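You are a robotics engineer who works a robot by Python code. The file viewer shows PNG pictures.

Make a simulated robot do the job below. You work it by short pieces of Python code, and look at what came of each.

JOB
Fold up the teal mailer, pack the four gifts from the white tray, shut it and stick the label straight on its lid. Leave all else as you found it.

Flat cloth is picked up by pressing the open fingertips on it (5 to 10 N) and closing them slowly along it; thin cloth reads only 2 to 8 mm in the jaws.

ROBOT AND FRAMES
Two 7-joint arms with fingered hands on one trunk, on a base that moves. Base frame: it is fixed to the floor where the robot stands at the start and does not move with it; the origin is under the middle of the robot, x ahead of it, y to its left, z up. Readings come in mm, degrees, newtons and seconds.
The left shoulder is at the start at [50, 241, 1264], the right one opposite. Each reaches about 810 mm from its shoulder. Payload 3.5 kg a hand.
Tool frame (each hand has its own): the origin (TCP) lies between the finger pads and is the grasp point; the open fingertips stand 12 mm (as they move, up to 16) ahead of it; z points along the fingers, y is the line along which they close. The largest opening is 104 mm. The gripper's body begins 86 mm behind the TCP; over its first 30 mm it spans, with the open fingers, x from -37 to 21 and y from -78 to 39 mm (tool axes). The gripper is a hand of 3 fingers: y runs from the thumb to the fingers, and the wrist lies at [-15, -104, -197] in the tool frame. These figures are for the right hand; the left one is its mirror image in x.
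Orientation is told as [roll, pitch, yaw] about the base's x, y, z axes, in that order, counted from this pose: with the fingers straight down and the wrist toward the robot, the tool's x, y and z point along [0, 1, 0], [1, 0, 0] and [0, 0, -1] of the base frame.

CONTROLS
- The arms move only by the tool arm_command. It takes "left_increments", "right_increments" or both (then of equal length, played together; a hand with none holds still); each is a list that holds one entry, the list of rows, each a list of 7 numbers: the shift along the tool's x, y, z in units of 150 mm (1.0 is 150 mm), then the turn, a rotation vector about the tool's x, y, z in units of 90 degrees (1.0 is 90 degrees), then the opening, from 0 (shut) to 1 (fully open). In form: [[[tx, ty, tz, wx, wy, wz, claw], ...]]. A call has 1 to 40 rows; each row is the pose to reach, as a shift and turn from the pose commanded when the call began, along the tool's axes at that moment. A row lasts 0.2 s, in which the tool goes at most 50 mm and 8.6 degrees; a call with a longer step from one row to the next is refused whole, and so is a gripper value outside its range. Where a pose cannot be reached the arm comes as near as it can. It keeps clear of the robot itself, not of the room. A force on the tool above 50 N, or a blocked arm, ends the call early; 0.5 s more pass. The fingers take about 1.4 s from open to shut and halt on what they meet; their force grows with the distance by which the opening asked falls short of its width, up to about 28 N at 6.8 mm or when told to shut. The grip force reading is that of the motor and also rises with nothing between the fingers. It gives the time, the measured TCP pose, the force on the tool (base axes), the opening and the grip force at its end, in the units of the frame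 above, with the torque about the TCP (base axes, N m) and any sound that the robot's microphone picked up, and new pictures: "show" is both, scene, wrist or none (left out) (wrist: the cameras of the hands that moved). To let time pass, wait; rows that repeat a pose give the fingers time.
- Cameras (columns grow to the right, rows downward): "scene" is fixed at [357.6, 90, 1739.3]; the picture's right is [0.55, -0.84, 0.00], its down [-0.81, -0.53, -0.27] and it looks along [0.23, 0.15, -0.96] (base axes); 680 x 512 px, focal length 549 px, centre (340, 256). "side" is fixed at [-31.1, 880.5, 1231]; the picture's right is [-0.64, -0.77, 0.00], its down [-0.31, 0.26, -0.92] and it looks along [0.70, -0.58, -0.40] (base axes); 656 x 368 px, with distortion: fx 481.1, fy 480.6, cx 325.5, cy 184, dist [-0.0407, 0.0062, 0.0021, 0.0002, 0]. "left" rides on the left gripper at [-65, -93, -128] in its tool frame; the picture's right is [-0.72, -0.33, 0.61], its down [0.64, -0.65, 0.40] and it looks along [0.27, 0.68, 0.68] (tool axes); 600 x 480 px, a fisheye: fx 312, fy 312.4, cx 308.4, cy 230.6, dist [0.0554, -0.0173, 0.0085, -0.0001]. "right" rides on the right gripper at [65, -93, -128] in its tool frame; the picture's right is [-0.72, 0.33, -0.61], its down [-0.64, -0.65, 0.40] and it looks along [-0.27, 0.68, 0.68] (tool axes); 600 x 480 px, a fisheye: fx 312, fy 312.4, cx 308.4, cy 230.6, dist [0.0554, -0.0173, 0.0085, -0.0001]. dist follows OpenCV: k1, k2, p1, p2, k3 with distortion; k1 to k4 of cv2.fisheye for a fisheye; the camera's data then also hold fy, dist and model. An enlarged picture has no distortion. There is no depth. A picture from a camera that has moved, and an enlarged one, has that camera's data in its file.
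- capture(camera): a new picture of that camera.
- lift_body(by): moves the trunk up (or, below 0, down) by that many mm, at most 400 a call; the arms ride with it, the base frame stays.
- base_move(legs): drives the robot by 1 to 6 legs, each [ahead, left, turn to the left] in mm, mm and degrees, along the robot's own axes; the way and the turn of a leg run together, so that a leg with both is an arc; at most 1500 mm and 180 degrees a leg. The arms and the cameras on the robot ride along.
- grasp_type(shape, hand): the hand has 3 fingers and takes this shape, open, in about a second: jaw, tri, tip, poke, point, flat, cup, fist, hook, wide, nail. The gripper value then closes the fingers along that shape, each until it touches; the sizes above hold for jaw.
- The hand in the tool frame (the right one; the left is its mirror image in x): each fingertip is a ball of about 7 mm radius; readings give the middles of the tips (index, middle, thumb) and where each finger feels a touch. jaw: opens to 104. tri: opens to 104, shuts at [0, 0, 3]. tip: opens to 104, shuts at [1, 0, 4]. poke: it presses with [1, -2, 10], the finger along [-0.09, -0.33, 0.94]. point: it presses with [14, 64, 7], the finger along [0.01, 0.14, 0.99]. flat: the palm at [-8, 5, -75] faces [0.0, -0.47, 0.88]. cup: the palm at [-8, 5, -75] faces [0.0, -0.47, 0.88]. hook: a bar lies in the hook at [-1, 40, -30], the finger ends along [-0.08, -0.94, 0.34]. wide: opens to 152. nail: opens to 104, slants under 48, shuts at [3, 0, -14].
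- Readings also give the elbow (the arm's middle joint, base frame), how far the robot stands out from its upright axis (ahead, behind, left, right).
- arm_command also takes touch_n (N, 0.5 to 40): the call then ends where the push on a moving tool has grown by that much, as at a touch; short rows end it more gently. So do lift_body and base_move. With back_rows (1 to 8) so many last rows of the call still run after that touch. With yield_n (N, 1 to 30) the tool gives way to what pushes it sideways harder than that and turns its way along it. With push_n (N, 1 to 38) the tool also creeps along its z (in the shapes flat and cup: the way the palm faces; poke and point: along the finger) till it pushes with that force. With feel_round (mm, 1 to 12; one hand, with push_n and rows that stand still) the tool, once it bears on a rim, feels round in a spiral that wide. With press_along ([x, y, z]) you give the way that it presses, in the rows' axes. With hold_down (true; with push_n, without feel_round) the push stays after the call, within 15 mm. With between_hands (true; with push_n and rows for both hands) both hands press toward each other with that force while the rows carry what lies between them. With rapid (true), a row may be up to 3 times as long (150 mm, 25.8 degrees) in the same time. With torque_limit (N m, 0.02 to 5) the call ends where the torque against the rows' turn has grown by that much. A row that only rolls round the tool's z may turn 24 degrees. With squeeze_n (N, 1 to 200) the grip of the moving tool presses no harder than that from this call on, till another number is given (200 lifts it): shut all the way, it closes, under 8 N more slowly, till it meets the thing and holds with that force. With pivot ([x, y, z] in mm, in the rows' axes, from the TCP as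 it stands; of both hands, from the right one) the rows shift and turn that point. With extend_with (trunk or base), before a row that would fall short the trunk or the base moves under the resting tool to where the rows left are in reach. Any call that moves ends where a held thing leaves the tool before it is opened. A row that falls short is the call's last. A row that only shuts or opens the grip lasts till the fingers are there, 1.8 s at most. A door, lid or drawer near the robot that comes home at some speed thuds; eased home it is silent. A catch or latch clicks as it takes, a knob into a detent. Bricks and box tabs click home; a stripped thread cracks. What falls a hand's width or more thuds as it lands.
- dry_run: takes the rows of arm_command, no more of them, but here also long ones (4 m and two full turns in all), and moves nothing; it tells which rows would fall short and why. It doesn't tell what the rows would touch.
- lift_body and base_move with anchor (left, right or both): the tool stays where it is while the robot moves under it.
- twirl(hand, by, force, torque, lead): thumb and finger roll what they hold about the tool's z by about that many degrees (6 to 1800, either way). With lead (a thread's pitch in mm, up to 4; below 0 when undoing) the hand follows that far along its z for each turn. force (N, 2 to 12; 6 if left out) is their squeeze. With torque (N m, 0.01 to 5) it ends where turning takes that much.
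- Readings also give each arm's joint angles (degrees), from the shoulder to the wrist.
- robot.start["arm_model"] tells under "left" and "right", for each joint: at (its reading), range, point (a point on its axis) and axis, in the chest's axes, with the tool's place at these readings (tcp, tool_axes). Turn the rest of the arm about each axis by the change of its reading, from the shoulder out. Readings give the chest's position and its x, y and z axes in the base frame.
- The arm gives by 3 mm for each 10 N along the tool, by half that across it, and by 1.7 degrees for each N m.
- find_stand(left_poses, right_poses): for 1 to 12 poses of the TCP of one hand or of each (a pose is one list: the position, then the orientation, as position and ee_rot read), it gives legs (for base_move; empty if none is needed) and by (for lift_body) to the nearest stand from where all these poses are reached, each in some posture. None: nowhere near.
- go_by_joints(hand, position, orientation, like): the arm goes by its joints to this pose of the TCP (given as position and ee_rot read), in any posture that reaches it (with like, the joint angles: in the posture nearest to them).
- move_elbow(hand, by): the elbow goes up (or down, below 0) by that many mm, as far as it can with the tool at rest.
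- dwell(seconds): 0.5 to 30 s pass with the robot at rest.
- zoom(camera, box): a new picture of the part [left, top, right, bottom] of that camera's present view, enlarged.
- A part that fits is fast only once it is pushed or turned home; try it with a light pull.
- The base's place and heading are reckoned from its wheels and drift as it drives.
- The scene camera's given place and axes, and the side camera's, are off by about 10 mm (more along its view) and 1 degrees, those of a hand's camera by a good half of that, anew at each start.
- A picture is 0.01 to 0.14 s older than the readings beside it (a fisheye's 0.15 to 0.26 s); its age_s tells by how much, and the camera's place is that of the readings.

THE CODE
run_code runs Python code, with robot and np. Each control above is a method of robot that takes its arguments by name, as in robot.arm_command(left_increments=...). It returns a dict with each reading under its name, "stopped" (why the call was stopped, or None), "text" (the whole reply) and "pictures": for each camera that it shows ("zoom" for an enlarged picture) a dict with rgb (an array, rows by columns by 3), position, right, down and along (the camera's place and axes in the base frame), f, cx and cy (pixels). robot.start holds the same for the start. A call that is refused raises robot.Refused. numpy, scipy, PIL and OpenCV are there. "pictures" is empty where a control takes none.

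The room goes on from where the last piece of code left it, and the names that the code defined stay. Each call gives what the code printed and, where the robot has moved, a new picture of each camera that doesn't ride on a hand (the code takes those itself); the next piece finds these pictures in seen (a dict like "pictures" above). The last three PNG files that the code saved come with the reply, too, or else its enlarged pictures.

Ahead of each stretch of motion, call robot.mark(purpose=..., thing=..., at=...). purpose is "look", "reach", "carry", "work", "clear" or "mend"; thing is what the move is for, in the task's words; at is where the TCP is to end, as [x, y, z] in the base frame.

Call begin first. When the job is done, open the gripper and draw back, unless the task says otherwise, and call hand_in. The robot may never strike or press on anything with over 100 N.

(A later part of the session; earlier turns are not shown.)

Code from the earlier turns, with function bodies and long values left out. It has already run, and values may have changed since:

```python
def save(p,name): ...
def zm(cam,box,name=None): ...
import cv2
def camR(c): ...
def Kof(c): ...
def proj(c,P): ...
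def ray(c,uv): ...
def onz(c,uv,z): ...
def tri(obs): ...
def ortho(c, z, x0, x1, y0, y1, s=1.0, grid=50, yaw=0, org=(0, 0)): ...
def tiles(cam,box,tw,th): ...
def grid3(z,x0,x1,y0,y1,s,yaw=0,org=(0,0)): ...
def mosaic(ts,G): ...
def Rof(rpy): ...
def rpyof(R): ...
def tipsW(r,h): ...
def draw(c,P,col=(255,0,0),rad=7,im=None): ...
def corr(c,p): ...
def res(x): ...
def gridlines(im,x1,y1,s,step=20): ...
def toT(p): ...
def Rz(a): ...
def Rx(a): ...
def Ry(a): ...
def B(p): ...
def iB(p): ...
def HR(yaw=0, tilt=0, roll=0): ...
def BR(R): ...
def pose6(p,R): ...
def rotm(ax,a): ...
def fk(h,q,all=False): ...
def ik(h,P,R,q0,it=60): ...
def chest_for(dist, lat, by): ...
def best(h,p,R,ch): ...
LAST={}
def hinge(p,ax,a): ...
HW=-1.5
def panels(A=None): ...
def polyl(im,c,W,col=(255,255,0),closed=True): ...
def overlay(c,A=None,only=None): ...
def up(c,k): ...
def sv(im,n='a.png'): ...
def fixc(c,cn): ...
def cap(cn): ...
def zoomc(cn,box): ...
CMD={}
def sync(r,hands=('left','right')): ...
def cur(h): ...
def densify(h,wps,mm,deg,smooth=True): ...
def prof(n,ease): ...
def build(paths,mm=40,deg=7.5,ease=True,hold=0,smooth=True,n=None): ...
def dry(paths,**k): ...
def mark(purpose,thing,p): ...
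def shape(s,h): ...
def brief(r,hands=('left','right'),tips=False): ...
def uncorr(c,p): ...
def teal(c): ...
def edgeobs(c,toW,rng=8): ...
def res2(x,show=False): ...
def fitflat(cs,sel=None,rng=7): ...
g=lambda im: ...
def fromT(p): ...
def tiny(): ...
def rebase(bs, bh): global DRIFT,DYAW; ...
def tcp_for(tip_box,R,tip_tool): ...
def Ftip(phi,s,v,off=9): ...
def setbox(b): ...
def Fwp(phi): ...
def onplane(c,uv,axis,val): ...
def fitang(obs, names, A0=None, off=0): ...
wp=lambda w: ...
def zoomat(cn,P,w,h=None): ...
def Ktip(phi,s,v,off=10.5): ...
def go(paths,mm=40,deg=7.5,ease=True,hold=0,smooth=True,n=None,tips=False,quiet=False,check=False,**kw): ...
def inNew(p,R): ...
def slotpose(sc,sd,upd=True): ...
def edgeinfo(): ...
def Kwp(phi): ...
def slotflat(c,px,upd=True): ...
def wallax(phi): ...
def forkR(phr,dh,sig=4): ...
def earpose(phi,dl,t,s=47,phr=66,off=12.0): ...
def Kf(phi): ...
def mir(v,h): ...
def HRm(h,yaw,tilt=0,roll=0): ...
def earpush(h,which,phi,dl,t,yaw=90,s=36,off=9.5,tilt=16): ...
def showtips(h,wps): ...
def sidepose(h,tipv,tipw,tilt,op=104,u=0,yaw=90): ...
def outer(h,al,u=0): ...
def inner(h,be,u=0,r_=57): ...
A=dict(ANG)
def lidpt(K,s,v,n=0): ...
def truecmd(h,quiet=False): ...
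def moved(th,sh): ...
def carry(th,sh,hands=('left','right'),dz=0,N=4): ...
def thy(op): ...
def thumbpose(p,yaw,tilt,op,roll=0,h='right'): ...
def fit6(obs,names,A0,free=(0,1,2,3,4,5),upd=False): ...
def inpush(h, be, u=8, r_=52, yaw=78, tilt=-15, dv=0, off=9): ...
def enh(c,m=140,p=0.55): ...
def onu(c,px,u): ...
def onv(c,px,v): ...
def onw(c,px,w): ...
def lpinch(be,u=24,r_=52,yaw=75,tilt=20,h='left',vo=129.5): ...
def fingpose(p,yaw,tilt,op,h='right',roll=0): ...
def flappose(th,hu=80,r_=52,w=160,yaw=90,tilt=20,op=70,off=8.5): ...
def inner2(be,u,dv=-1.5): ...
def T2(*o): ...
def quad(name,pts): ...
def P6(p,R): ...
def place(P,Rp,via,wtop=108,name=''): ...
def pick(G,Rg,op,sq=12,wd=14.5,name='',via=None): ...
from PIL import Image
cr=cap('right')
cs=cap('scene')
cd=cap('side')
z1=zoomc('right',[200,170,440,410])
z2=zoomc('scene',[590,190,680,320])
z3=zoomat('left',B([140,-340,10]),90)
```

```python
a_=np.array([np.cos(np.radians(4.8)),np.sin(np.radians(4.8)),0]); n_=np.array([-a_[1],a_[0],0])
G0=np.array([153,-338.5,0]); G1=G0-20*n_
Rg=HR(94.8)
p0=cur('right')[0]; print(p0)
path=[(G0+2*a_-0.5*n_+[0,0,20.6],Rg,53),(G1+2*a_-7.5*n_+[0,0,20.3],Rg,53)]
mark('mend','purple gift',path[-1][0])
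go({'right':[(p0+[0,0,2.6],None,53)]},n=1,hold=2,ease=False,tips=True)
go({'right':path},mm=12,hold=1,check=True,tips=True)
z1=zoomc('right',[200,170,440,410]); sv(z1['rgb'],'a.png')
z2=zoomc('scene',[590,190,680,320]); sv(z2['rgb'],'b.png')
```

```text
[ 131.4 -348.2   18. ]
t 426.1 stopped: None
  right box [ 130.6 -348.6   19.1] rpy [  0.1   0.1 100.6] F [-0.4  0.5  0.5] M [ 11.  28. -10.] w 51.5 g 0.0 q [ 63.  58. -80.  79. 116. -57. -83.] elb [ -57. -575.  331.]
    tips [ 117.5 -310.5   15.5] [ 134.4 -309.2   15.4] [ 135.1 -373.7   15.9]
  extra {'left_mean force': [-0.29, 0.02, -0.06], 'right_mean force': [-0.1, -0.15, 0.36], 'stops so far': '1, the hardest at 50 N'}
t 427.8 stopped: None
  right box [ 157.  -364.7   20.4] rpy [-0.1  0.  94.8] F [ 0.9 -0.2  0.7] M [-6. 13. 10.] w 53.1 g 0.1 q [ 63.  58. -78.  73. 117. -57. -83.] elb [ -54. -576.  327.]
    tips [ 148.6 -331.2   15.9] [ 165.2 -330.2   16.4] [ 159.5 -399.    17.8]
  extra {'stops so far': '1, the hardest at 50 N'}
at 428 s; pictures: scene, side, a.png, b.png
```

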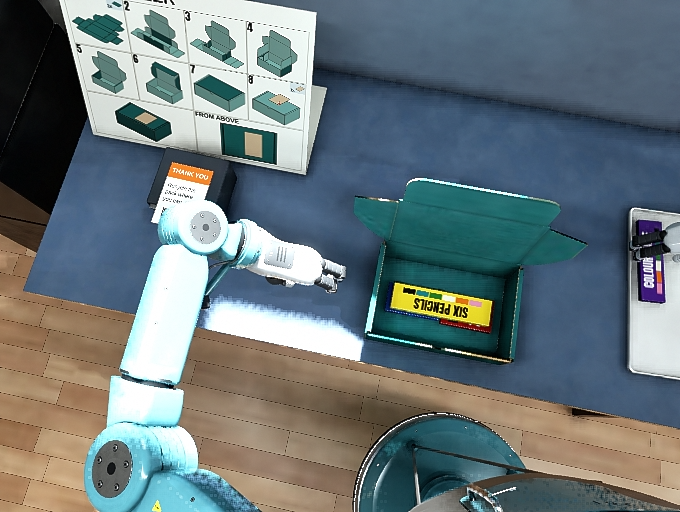

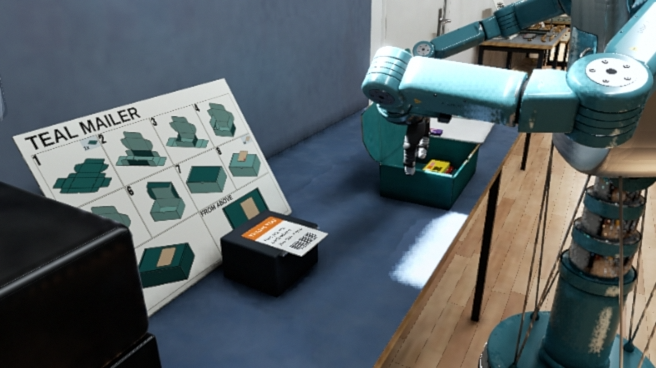

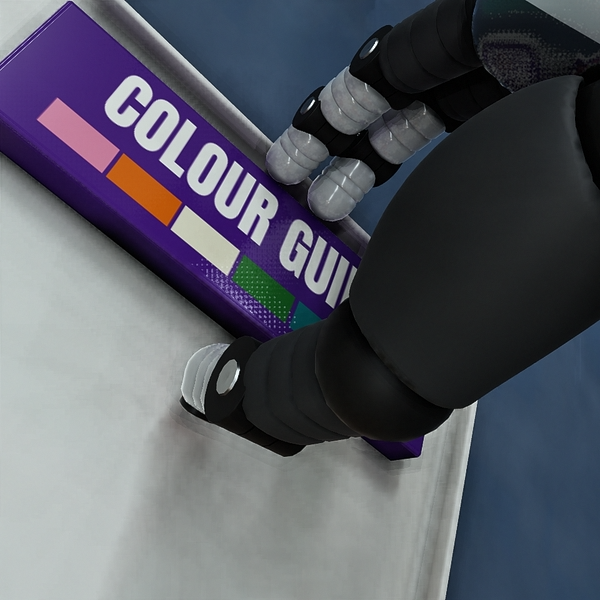

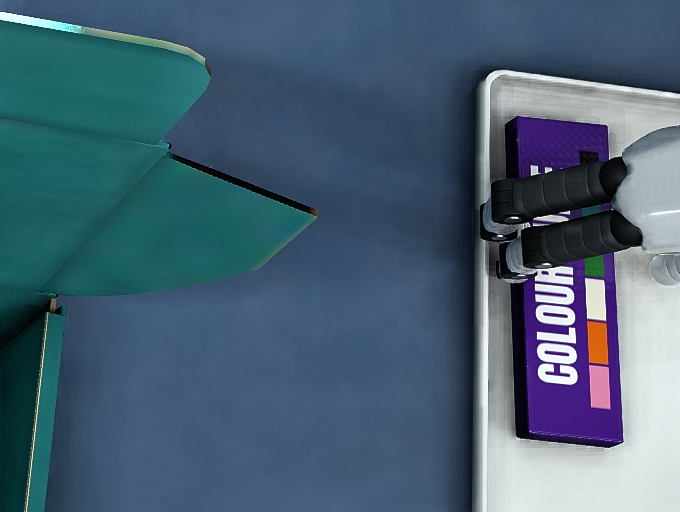

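```python
p0=cur('right')[0]
mark('reach','purple gift',np.array([p0[0]-1,p0[1]+1,12.6]))
r=go({'right':[(np.array([p0[0]-1,p0[1]+1,14.0]),None,None)]},n=2,hold=2,ease=False,push_n=2.5,tips=True)
CMD['right']=truecmd('right')
z1=zoomc('right',[200,170,440,410]); sv(z1['rgb'],'a.png')
```

```text
t 428.9 stopped: None
  right box [ 156.3 -364.8   15.6] rpy [-0.2 -0.2 94.9] F [-0.5 -2.3  3.1] M [ 91. -15. -10.] w 51.9 g 0.2 q [ 62.  57. -77.  72. 118. -57. -84.] elb [ -54. -572.  320.]
    tips [ 147.1 -332.4   11.4] [ 164.5 -333.1   11.7] [ 158.9 -399.1   12.9]
  extra {'left_mean force': [-0.19, -0.02, -0.1], 'right_mean force': [0.05, -1.24, 3.49], 'right_touch': [None, [-10.8, 39.3, 6.3], None], 'stops so far': '1, the hardest at 50 N'}
right 8 res 0.2 true cmd [ 156.2 -363.2   13.9] [ 0.  -0.  94.8]
at 429 s; pictures: scene, side, a.png
```

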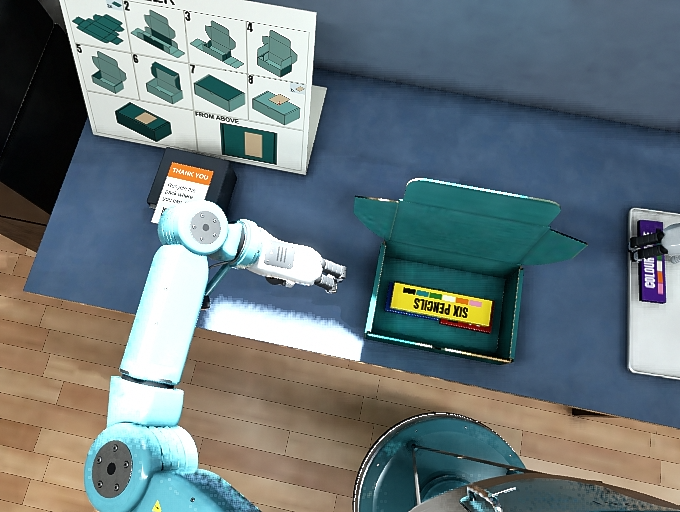

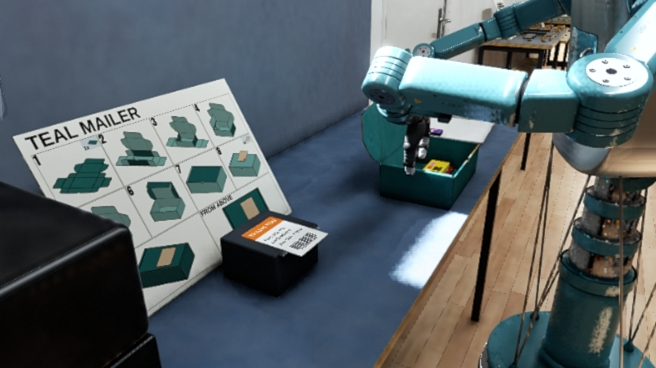

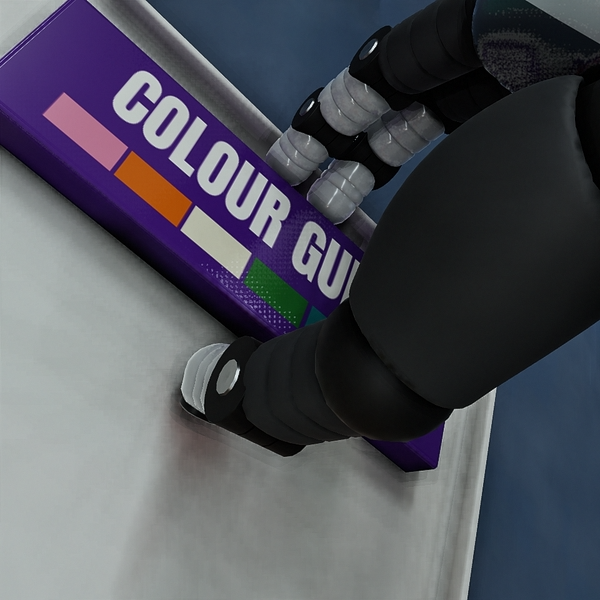

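```python
p0=cur('right')[0]
r=go({'right':[(p0+[0,-2.5,-1.3],None,0)]},n=2,ease=False,hold=4,squeeze_n=14,tips=True)
z1=zoomc('right',[180,150,440,410]); sv(z1['rgb'],'a.png')
z2=zoomc('scene',[590,190,680,320]); sv(z2['rgb'],'b.png')
```

```text
t 430.2 stopped: None
  right box [ 157.5 -367.1   11.9] rpy [-0.1 -0.1 94.9] F [ 0.4 -0.7  0.3] M [17. 15. 30.] w 38.5 g 13.6 q [ 62.  57. -77.  72. 118. -57. -84.] elb [ -53. -573.  322.]
    tips [ 149.4 -342.8    8.2] [ 166.1 -341.5    8.3] [ 159.1 -393.3    9.2]
  extra {'left_mean force': [-0.12, -0.12, 0.1], 'right_mean force': [-0.04, 0.57, 1.61], 'right_touch': [[6.7, 22.4, 5.5], [-11.3, 20.6, 2.7], [-0.6, -21.2, 3.6]], 'stops so far': '1, the hardest at 50 N'}
at 430 s; pictures: scene, side, a.png, b.png
```

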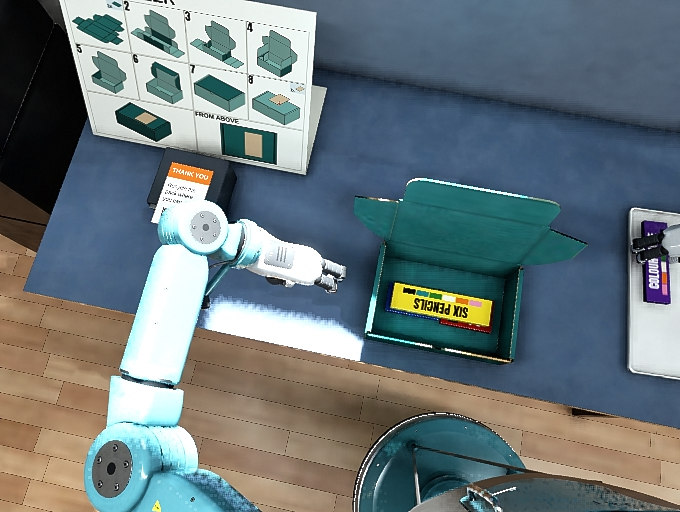

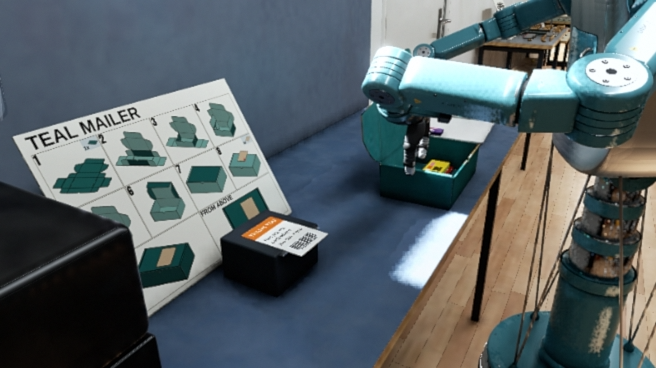

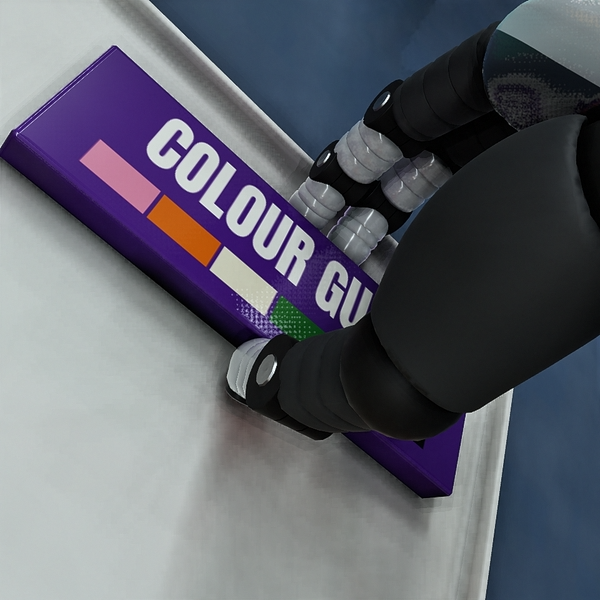

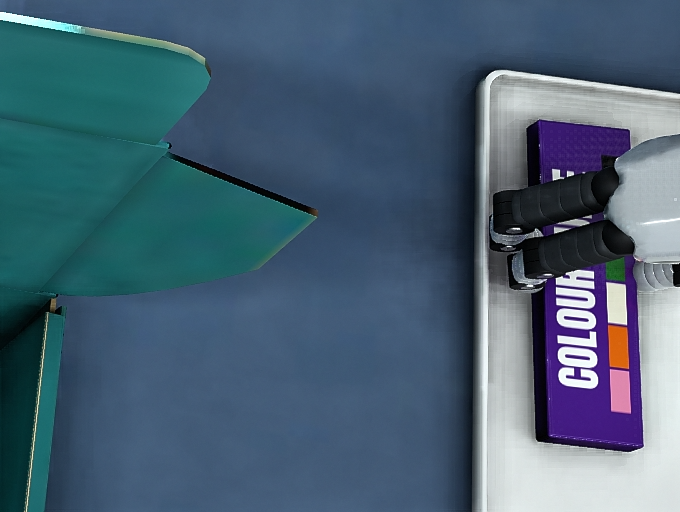

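```python
W=11.5
Q=quad('purple r',[(z1,(113,45)),(z1,(13,130)),(z1,(452,492))]); Gc=(Q[0]+Q[2])/2; print('centre',Gc, 'off along',(Gc-iB(LAST['r']['right_position']))@a_)
p0=cur('right')[0]
tgt=p0+29*n_+[0,0,1.0]
mark('mend','white tray',tgt)
r=go({'right':[(tgt,None,None)]},mm=10,hold=1,touch_n=8,check=True,tips=True)
if r['stopped']: CMD['right']=truecmd('right')
z2=zoomc('scene',[590,190,680,390]); sv(z2['rgb'],'b.png')
z3=zoomc('scene',[590,190,680,320]); sv(z3['rgb'],'a.png')
```

```text
purple r [[77.2, -350.4], [79.6, -390.0], [227.8, -380.8]] sides [39.7, 148.5] dirs [-86.6, 3.6]
centre [ 152.5 -365.6   11.5] off along -4.884257167259691
t 432.0 stopped: None
  right box [ 154.5 -337.9   13.3] rpy [-0.2 -0.1 94.9] F [-0.7 -0.9 -0.2] M [ 46. -19. -30.] w 37.1 g 14.4 q [ 62.  55. -78.  74. 115. -55. -79.] elb [ -50. -566.  316.]
    tips [ 147.  -313.6    8.9] [ 163.3 -311.6    8.9] [ 156.1 -364.    10.6]
  extra {'right_touch': [[5.9, 19.8, 3.8], [-10.9, 21.8, 3.6], [0.2, -21.9, 2.8]], 'stops so far': '1, the hardest at 50 N'}
at 432 s; pictures: scene, side, b.png, a.png
```

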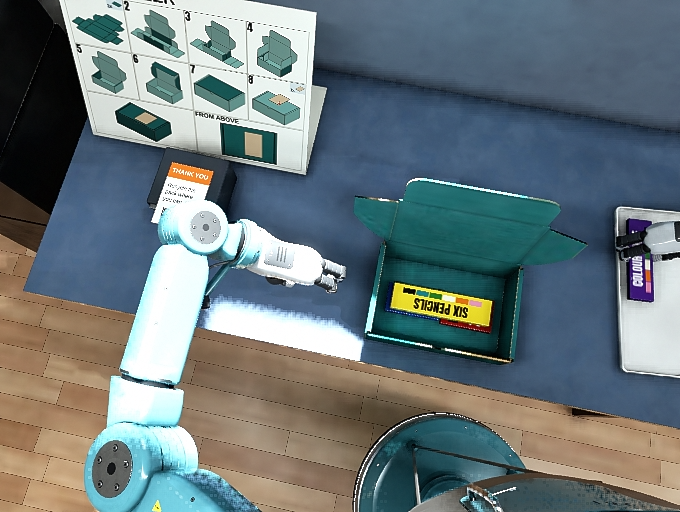

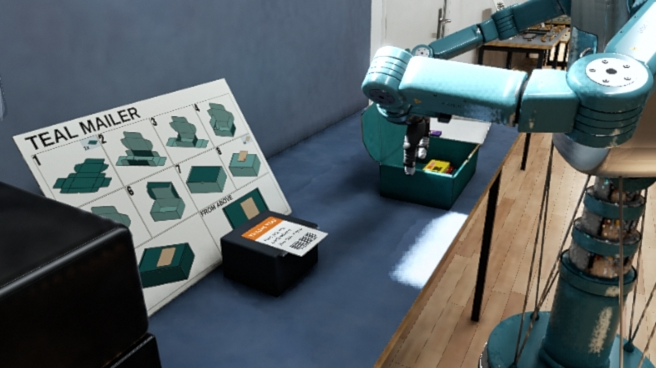

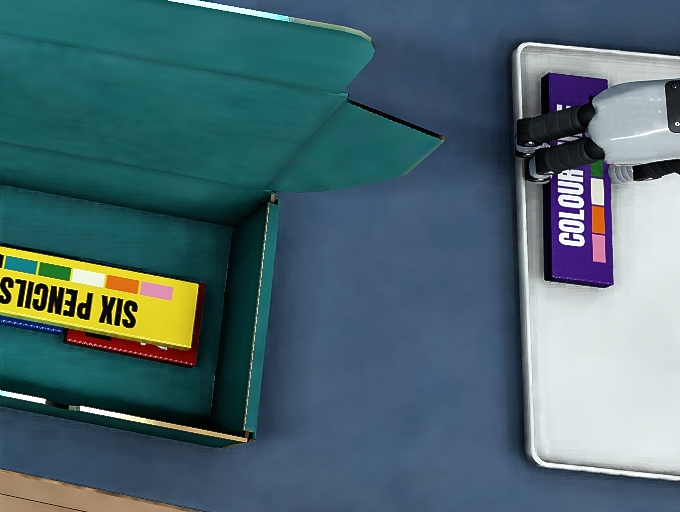

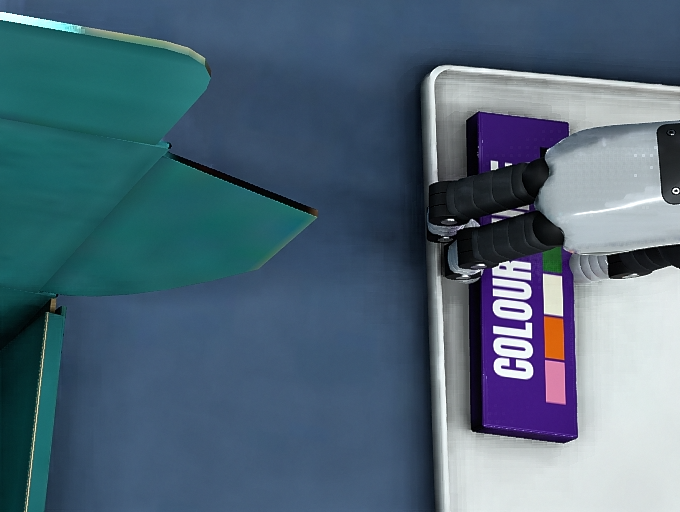

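```python
via=[(np.array([152,-340,42.]),HR(94)),(np.array([95,-335,95.]),HR(68)),(np.array([25,-285,116.]),HR(32)),(np.array([4,-140,116.]),HR(4))]
r=place(np.array([3,-5,35.]),HR(0,0),via,wtop=115,name='purple gift')
z1=cap('right'); sv(z1['rgb'],'a.png')
z2=zoomat('left',B([0,0,40]),260); sv(z2['rgb'],'b.png')
```

```text
t 436.2 stopped: None
  right box [ 0.6 -5.  39.1] rpy [-0.3  0.1  0.2] F [-0.6 -0.4  0.8] M [ 15. -17.  10.] w 36.4 g 13.6 q [  58.   -0.  -88.   93.   15. -103.  100.] elb [ -52. -293.  238.]
    tips [24.9  1.2 35. ] [ 26.1 -15.9  34.6] [-25.6  -4.5  36.4]
  extra {'right_touch': [[6.1, 20.5, 4.2], [-11.1, 19.4, 4.0], [0.0, -22.6, 3.9]], 'stops so far': '1, the hardest at 50 N'}
t 437.2 stopped: None
  right box [ 3.1 -4.6 35.5] rpy [-0.2  0.   0.2] F [-0.5 -1.   2.7] M [-11. -28.  10.] w 36.6 g 14.0 q [  58.   -0.  -88.   92.   14. -102.  100.] elb [ -44. -291.  236.]
    tips [27.4  1.6 31.5] [ 28.5 -15.5  31. ] [-23.1  -4.1  32.8]
  extra {'left_mean force': [-0.14, 0.08, -0.14], 'right_mean force': [-0.49, -0.53, 3.34], 'right_touch': [[5.9, 20.0, 4.0], [-10.9, 19.5, 3.6], [0.5, -22.5, 3.0]], 'stops so far': '1, the hardest at 50 N'}
at 437 s; pictures: scene, side, a.png, b.png
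```

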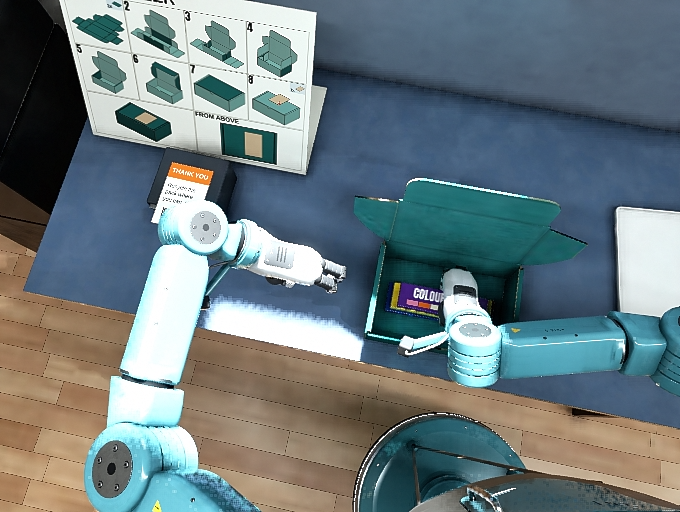

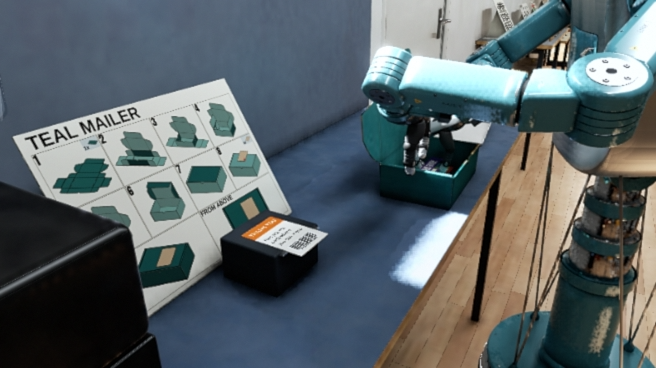

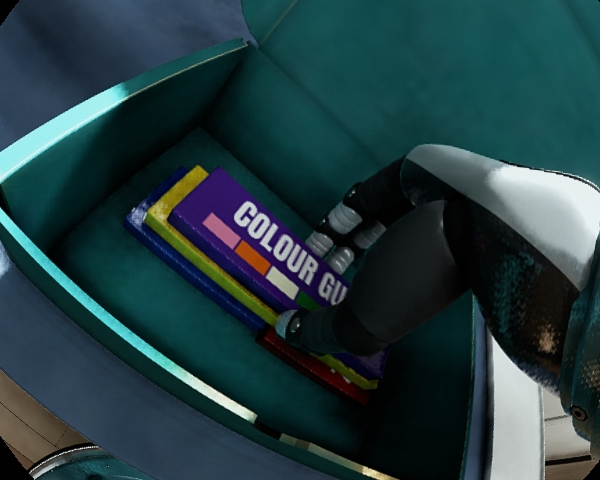

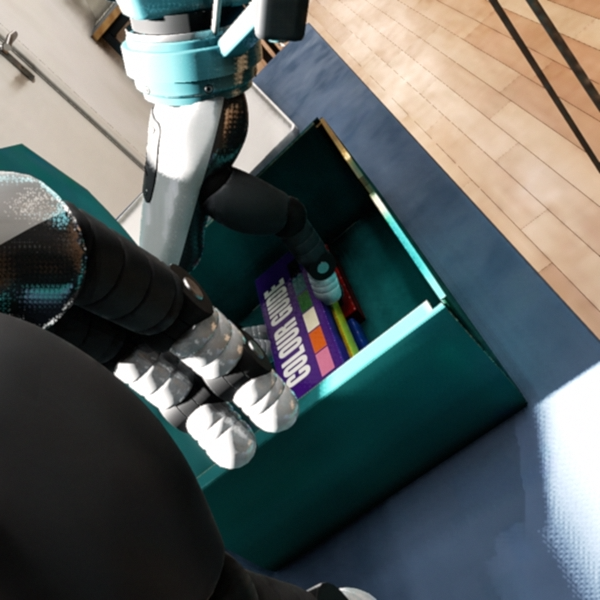

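```python
zs=zoomc('scene',[340,160,610,375]); sv(overlay(zs,A,only=['L','T','DL','DR','K','F','SL','SR']),'a.png')
zd=zoomat('side',B([40,60,150]),240); sv(overlay(zd,A,only=['L','T','DL','DR','K','F','SL']),'b.png')
cl=cap('left'); im=overlay(cl,A,only=['L','T','DL','DR','K','F','SL']); Image.fromarray(g(im)).resize((1200,960),Image.LANCZOS).save('c.png')
```

```text
at 437 s; pictures: a.png, b.png, c.png
```

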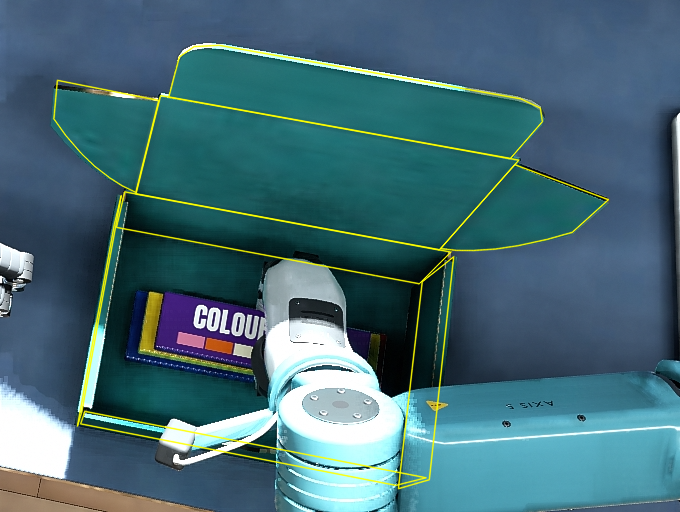

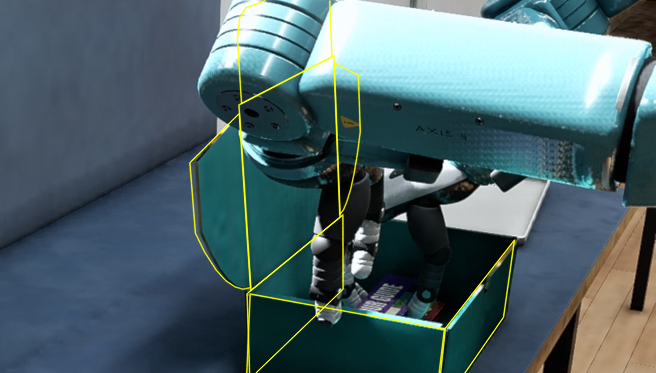

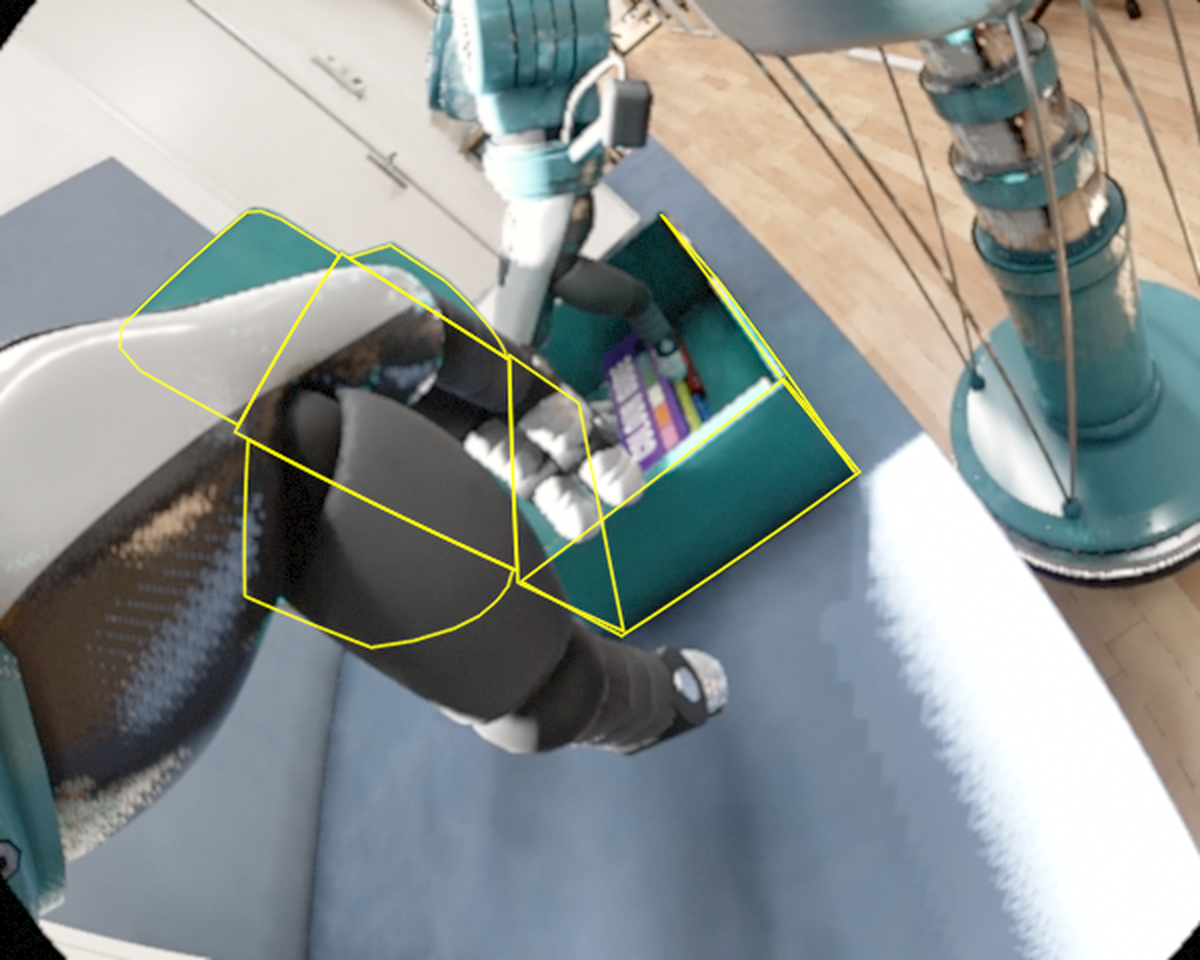

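```python
def pframe(pan,A_): return panels(A_)['_'+pan]
def ppt(pan,A_,x,y,n=0):
    T=pframe(pan,A_); return (T@np.array([x,y,-n,1]))[:3]
def pnorm(pan,A_): return -pframe(pan,A_)[:3,2]
def Lflap(D,s,r_,yaw,tilt,op=104,A_=None,extra=0):
    A2=dict(A_ or A,DL=D); R=HRm('left',yaw,tilt); n=pnorm('DL',A2)
    off=8+abs(8.5*R[:,0]@n)+extra
    return fingpose(ppt('DL',A2,151.5+s,107.5+r_,off),yaw,tilt,op,'left')
pathL=[fingpose((55,203,140),70,20,85,'left'),fingpose((112,198,143),58,25,104,'left'),Lflap(-12,70,54,56,25,extra=4),Lflap(10,70,51,58,24),Lflap(35,70,50,62,22),Lflap(60,70,50,68,19),Lflap(80,66,49,75,15,extra=2),fingpose((41,117,112),80,11,104,'left'),fingpose((40,115.5,86),80,10,104,'left')]
for p,R,o in pathL: print(p.round(1),(p+R@mir(np.array([-2.5,o/2+6.8,3.6]),'left')).round(1))
dry({'left':pathL},mm=22)
print(HW)
```

```text
[ 36.4 246.9 126.7] [ 55.  203.  140.1]
[ 80.9 243.1 121.2] [112.  197.9 142.8]
[ 84.9 200.9 117.2] [117.6 156.8 138.8]
[ 64.4 205.6 120.5] [ 95.8 160.1 141.1]
[ 45.7 205.1 124.8] [ 74.2 156.9 143.5]
[ 30.4 195.5 129.9] [ 54.  143.8 145.7]
[ 26.8 183.  131. ] [ 44.2 127.9 142.7]
[ 28.4 174.  104.1] [ 41.  117.  111.8]
[ 27.4 172.7  79.1] [ 40.  115.5  85.8]
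15 rows: every row is in reach
left fingertips at the last pose, as now bent (base frame): [[568.0, 175.0, 864.0], [582.0, 184.0, 864.0], [539.0, 232.0, 854.0]]
-1.5
at 437 s; pictures: scene, side
```

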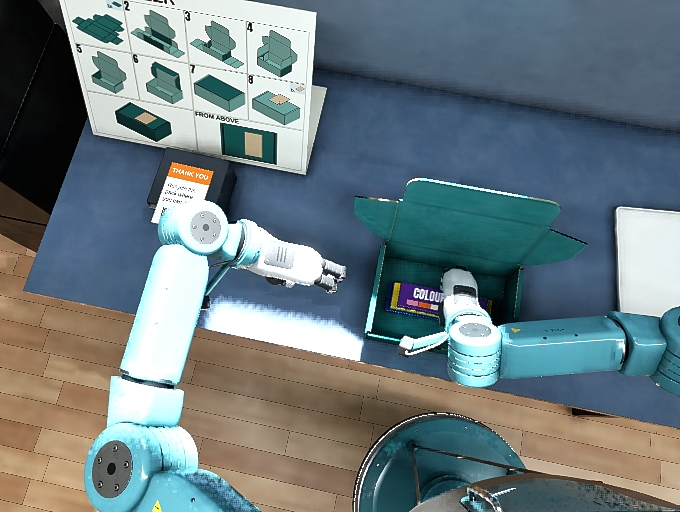

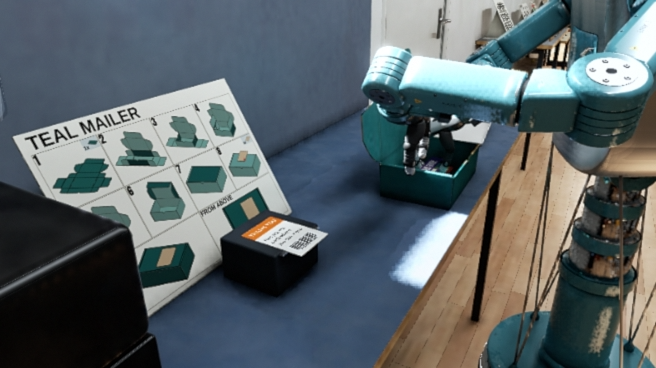

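```python
mark('work','left dust flap of the mailer',pathL[-2][0])
pr=cur('right')[0]
r=go({'left':pathL[:-1],'right':[(pr+[0,0,-1.0],None,None),(pr+[0,0,-1.01],None,None)]},mm=20,hold=1,check=True,tips=True)
A['DL']=90
zs=zoomc('scene',[310,160,580,375]); sv(overlay(zs,A,only=['L','T','DL','DR','K','F','SL','SR']),'a.png')
zd=zoomat('side',B([40,90,130]),200); sv(overlay(zd,A,only=['L','T','DL','K','F','SL']),'b.png')
zr=zoomat('right',B([50,110,120]),260); sv(g(zr['rgb']),'c.png')
```

```text
t 440.8 stopped: None
  left box [ 27.  174.9 104.3] rpy [  0.1 -11.2 -79.8] F [-0.   2.4  0.8] M [-84. -20.  50.] w 95.3 g 0.0 q [ 54.  43. -47.  75. 106. -80. -78.] elb [-262.  317.  283.]
    tips [ 31.  118.5 112.6] [ 47.8 120.1 111.7] [ 17.1 232.2  91.9]
  right box [ 3.8 -5.5 34.5] rpy [-0.2  0.   0.2] F [ 0.3 -0.3  5.1] M [ -4. -63. -20.] w 36.6 g 14.2 q [  58.    0.  -88.   92.   14. -102.  100.] elb [ -47. -296.  237.]
    tips [28.1  0.7 30.5] [ 29.2 -16.4  30. ] [-22.4  -5.   31.8]
  extra {'left_touch': [None, [8.8, 72.1, -10.5], None], 'right_touch': [[6.1, 20.0, 3.4], [-11.3, 20.1, 3.7], [-0.5, -21.5, 3.6]], 'stops so far': '1, the hardest at 50 N'}
at 442 s; pictures: scene, side, a.png, b.png, c.png
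```

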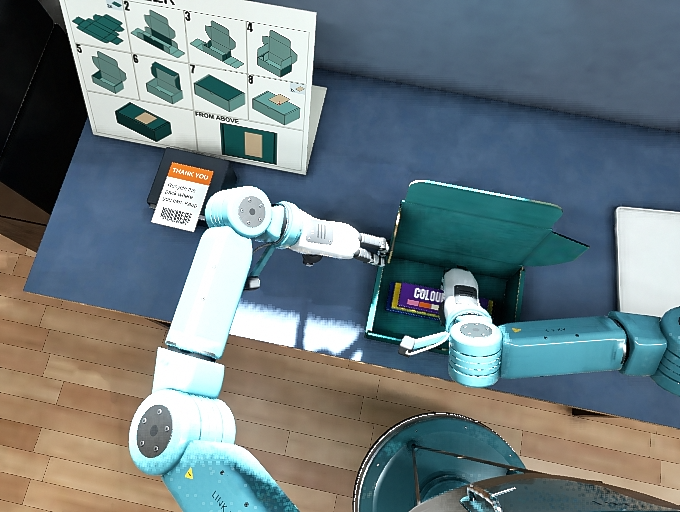

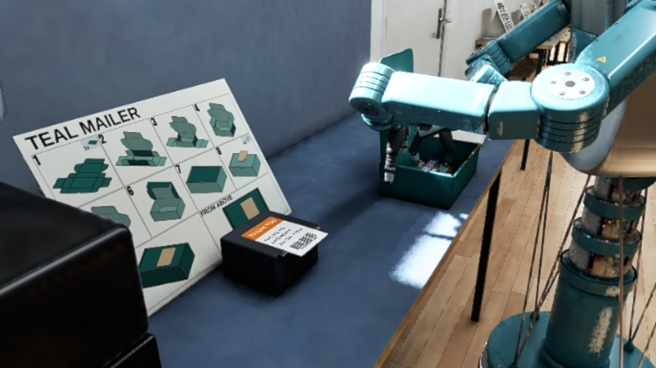

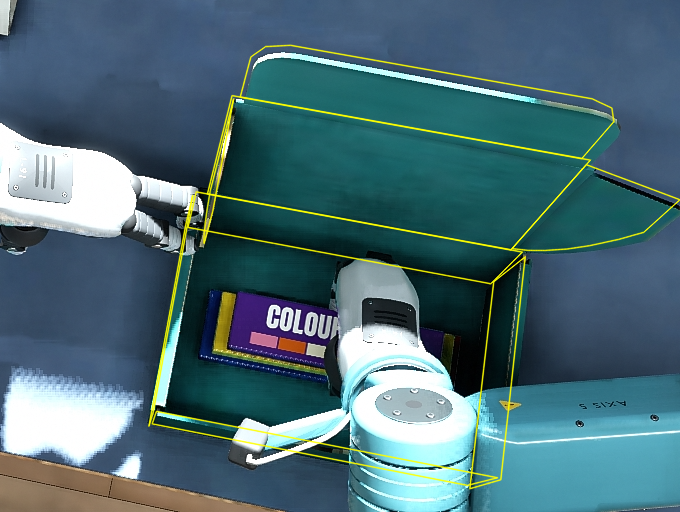

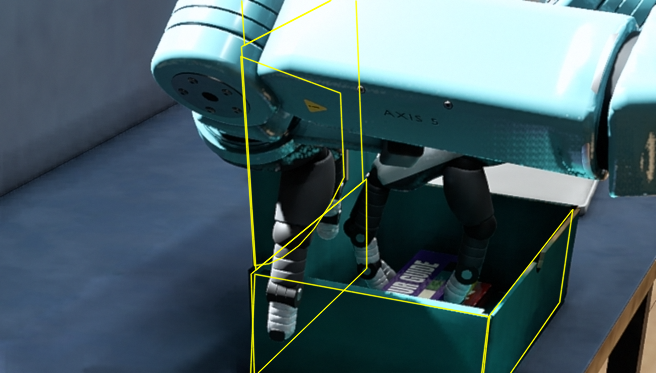

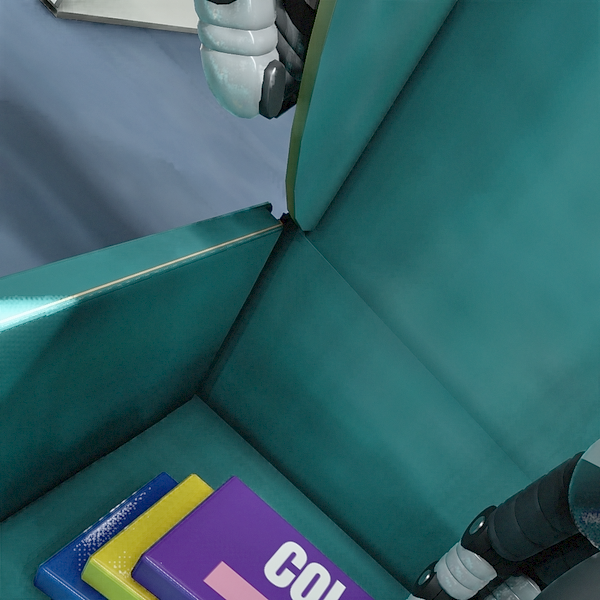

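```python
for px in [(0,280),(130,243),(268,203)]: print('outer',onw(zr,px,74.5).round(1))
for px in [(0,331),(130,280),(283,224)]: print('inner',onw(zr,px,74.5).round(1))
im=overlay(zr,A,only=['L','DL','K','SL','IL','base'])
for t in tipsW(LAST['r'],'left'):
    uv=proj(zr,t)[0]; cv2.circle(im,tuple(int(x) for x in uv),4,(255,0,0),-1)
sv(g(im),'a.png')
zr2=zoomat('right',B([45,112,135]),150); im=overlay(zr2,A,only=['L','DL','K','SL','IL','base'])
for t in tipsW(LAST['r'],'left'):
    uv=proj(zr2,t)[0]; cv2.circle(im,tuple(int(x) for x in uv),4,(255,0,0),-1)
sv(g(im),'b.png')
zs2=zoomat('scene',B([45,112,135]),100); sv(overlay(zs2,A,only=['L','DL','K','SL','IL']),'c.png')
```

```text
outer [-13.6 116.4  74.5]
outer [ 20.2 115.9  74.5]
outer [ 80.2 115.2  74.5]
inner [-22.5 108.3  74.5]
inner [ 10.9 108.6  74.5]
inner [ 77.9 108.1  74.5]
at 445 s; pictures: a.png, b.png, c.png
```

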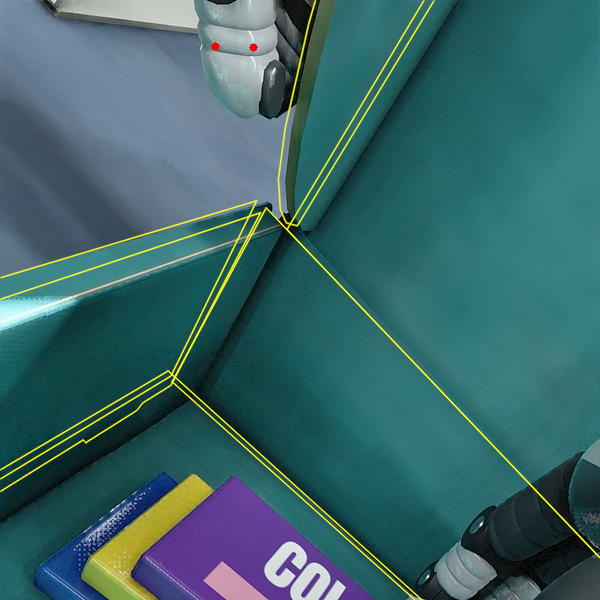

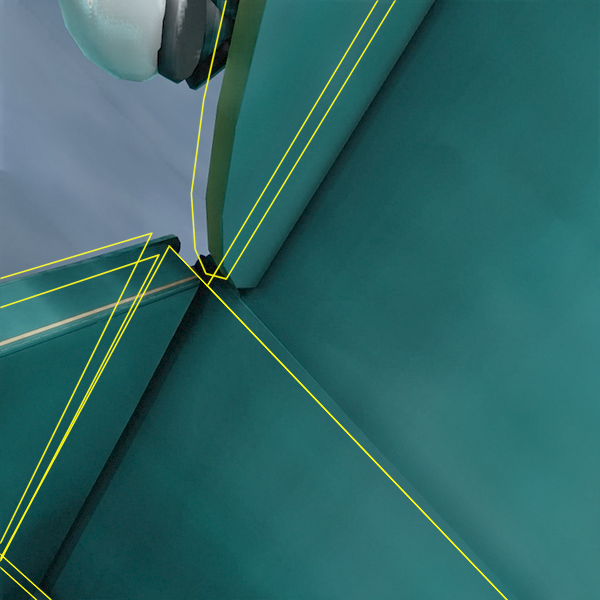

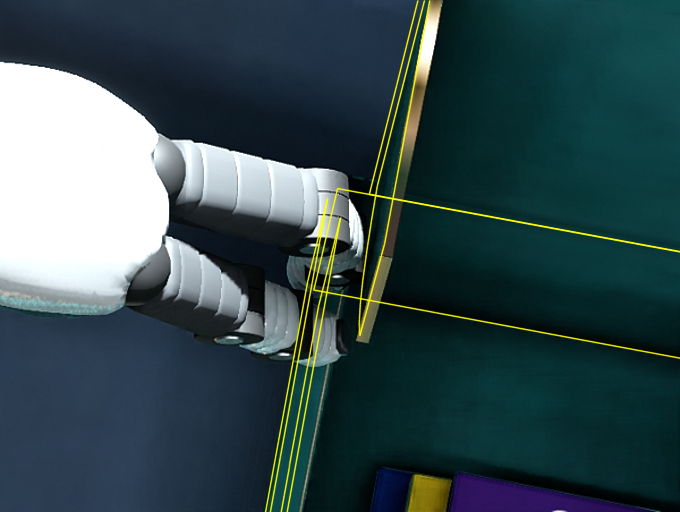

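```python
print('index scene',onw(zs2,(320,338),112.6).round(1),'wall scene',onw(zs2,(272,510),74.5).round(1),onw(zs2,(297,510),74.5).round(1),onw(zs2,(331,370),74.5).round(1))
print('flap scene',onw(zs2,(366,341),145).round(1),onw(zs2,(387,257),198).round(1),onw(zs2,(436,0),220).round(1))
print('index right at u=31',onu(zr,(238,80),31).round(1))
im=zs2['rgb'].copy()
for t in tipsW(LAST['r'],'left'):
    uv=proj(zs2,t)[0]; cv2.circle(im,tuple(int(x) for x in uv),4,(255,0,0),-1)
sv(im,'a.png')
zl=zoomat('left',B([30,116,95]),200); im=overlay(zl,A,only=['SL','IL','K','DL'])
for t in tipsW(LAST['r'],'left'):
    uv=proj(zl,t)[0]; cv2.circle(im,tuple(int(x) for x in uv),4,(255,0,0),-1)
sv(g(im),'b.png')
cr=cap('right'); im=overlay(cr,A,only=['SL','IL','K','DL','F','L'])
for h in ('left','right'):
  for t in tipsW(LAST['r'],h):
    uv=proj(cr,t)[0]; cv2.circle(im,tuple(int(x) for x in uv),2,(255,0,0),-1)
Image.fromarray(g(im)).resize((1200,960),Image.LANCZOS).save('c.png')
```

```text
index scene [ 31.7 114.1 112.6] wall scene [ -2.4 117.2  74.5] [ -1.2 111.3  74.5] [ 34.8 109.2  74.5]
flap scene [ 24.  104.5 145. ] [ 28.2 105.  198. ] [ 78.9 105.1 220. ]
index right at u=31 [ 31.  112.7 111.5]
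at 447 s; pictures: a.png, b.png, c.png
```

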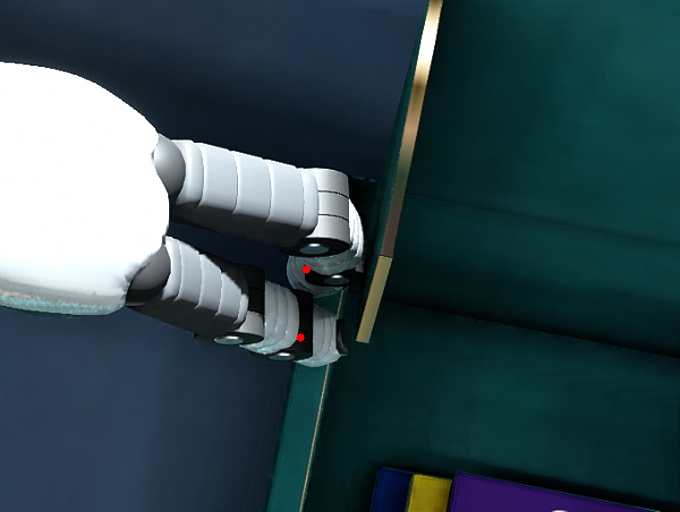

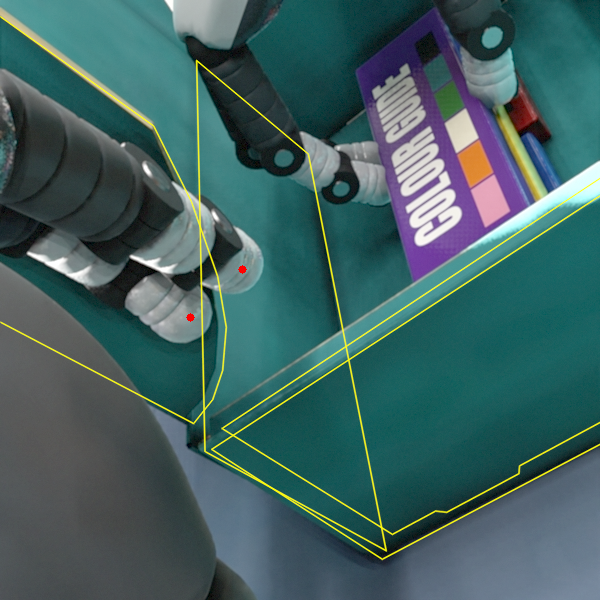

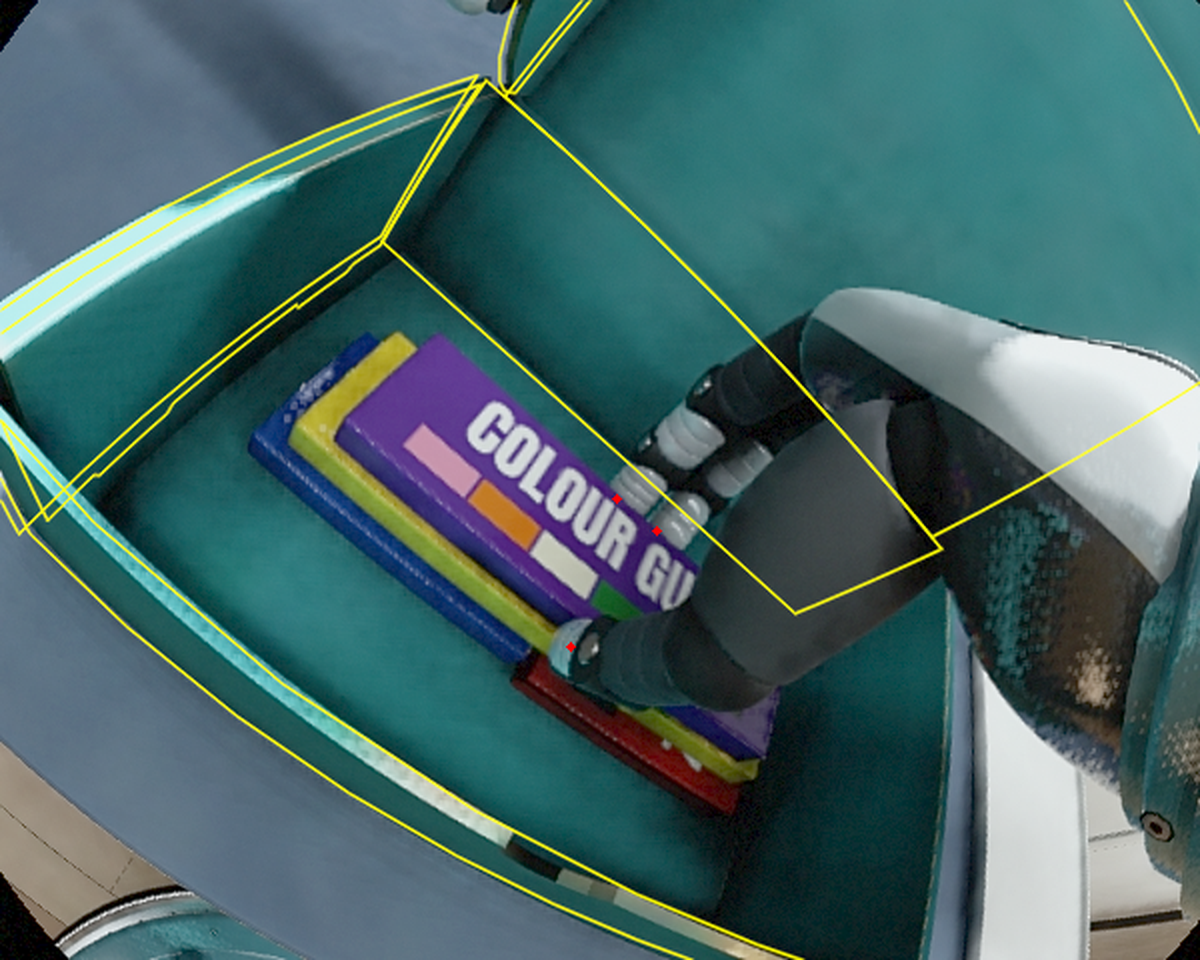

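```python
pL=fingpose((40,114.3,84.5),80,9,104,'left')
mark('work','left wall of the mailer (hold it down)',pL[0])
r=go({'left':[pL]},mm=15,hold=0,quiet=True)
r=go({'left':[(None,None,None)]},n=1,hold=3,ease=False,push_n=7,hold_down=True,tips=True)
CMD['left']=truecmd('left')
zs2=zoomat('scene',B([45,112,135]),100); sv(zs2['rgb'],'a.png')
zr=zoomat('right',B([50,110,120]),260); sv(g(zr['rgb']),'b.png')
```

```text
t 449.8 stopped: None
  left box [ 27.1 171.   75.6] rpy [  0.1  -9.8 -79.7] F [-1.   3.5  5.6] M [-386. -104.    0.] w 96.9 g 0.1 q [ 53.  42. -48.  73. 103. -78. -80.] elb [-262.  305.  274.]
    tips [ 30.8 112.9  82.5] [ 47.3 114.7  82.3] [ 17.1 228.5  64.6]
  extra {'left_mean force': [-1.58, 2.13, 3.67], 'left_still pressing with': 7, 'left_touch': [None, [9.1, 62.7, 11.8], None], 'right_mean force': [0.2, -0.56, 4.49], 'right_touch': [[6.1, 20.2, 4.5], [-11.0, 19.7, 3.1], [-0.1, -22.7, 3.0]], 'stops so far': '1, the hardest at 50 N'}
left 7 res 0.4 true cmd [ 27.4 170.6  72.2] [ -0.  -9. -80.]
at 451 s; pictures: scene, side, a.png, b.png
```

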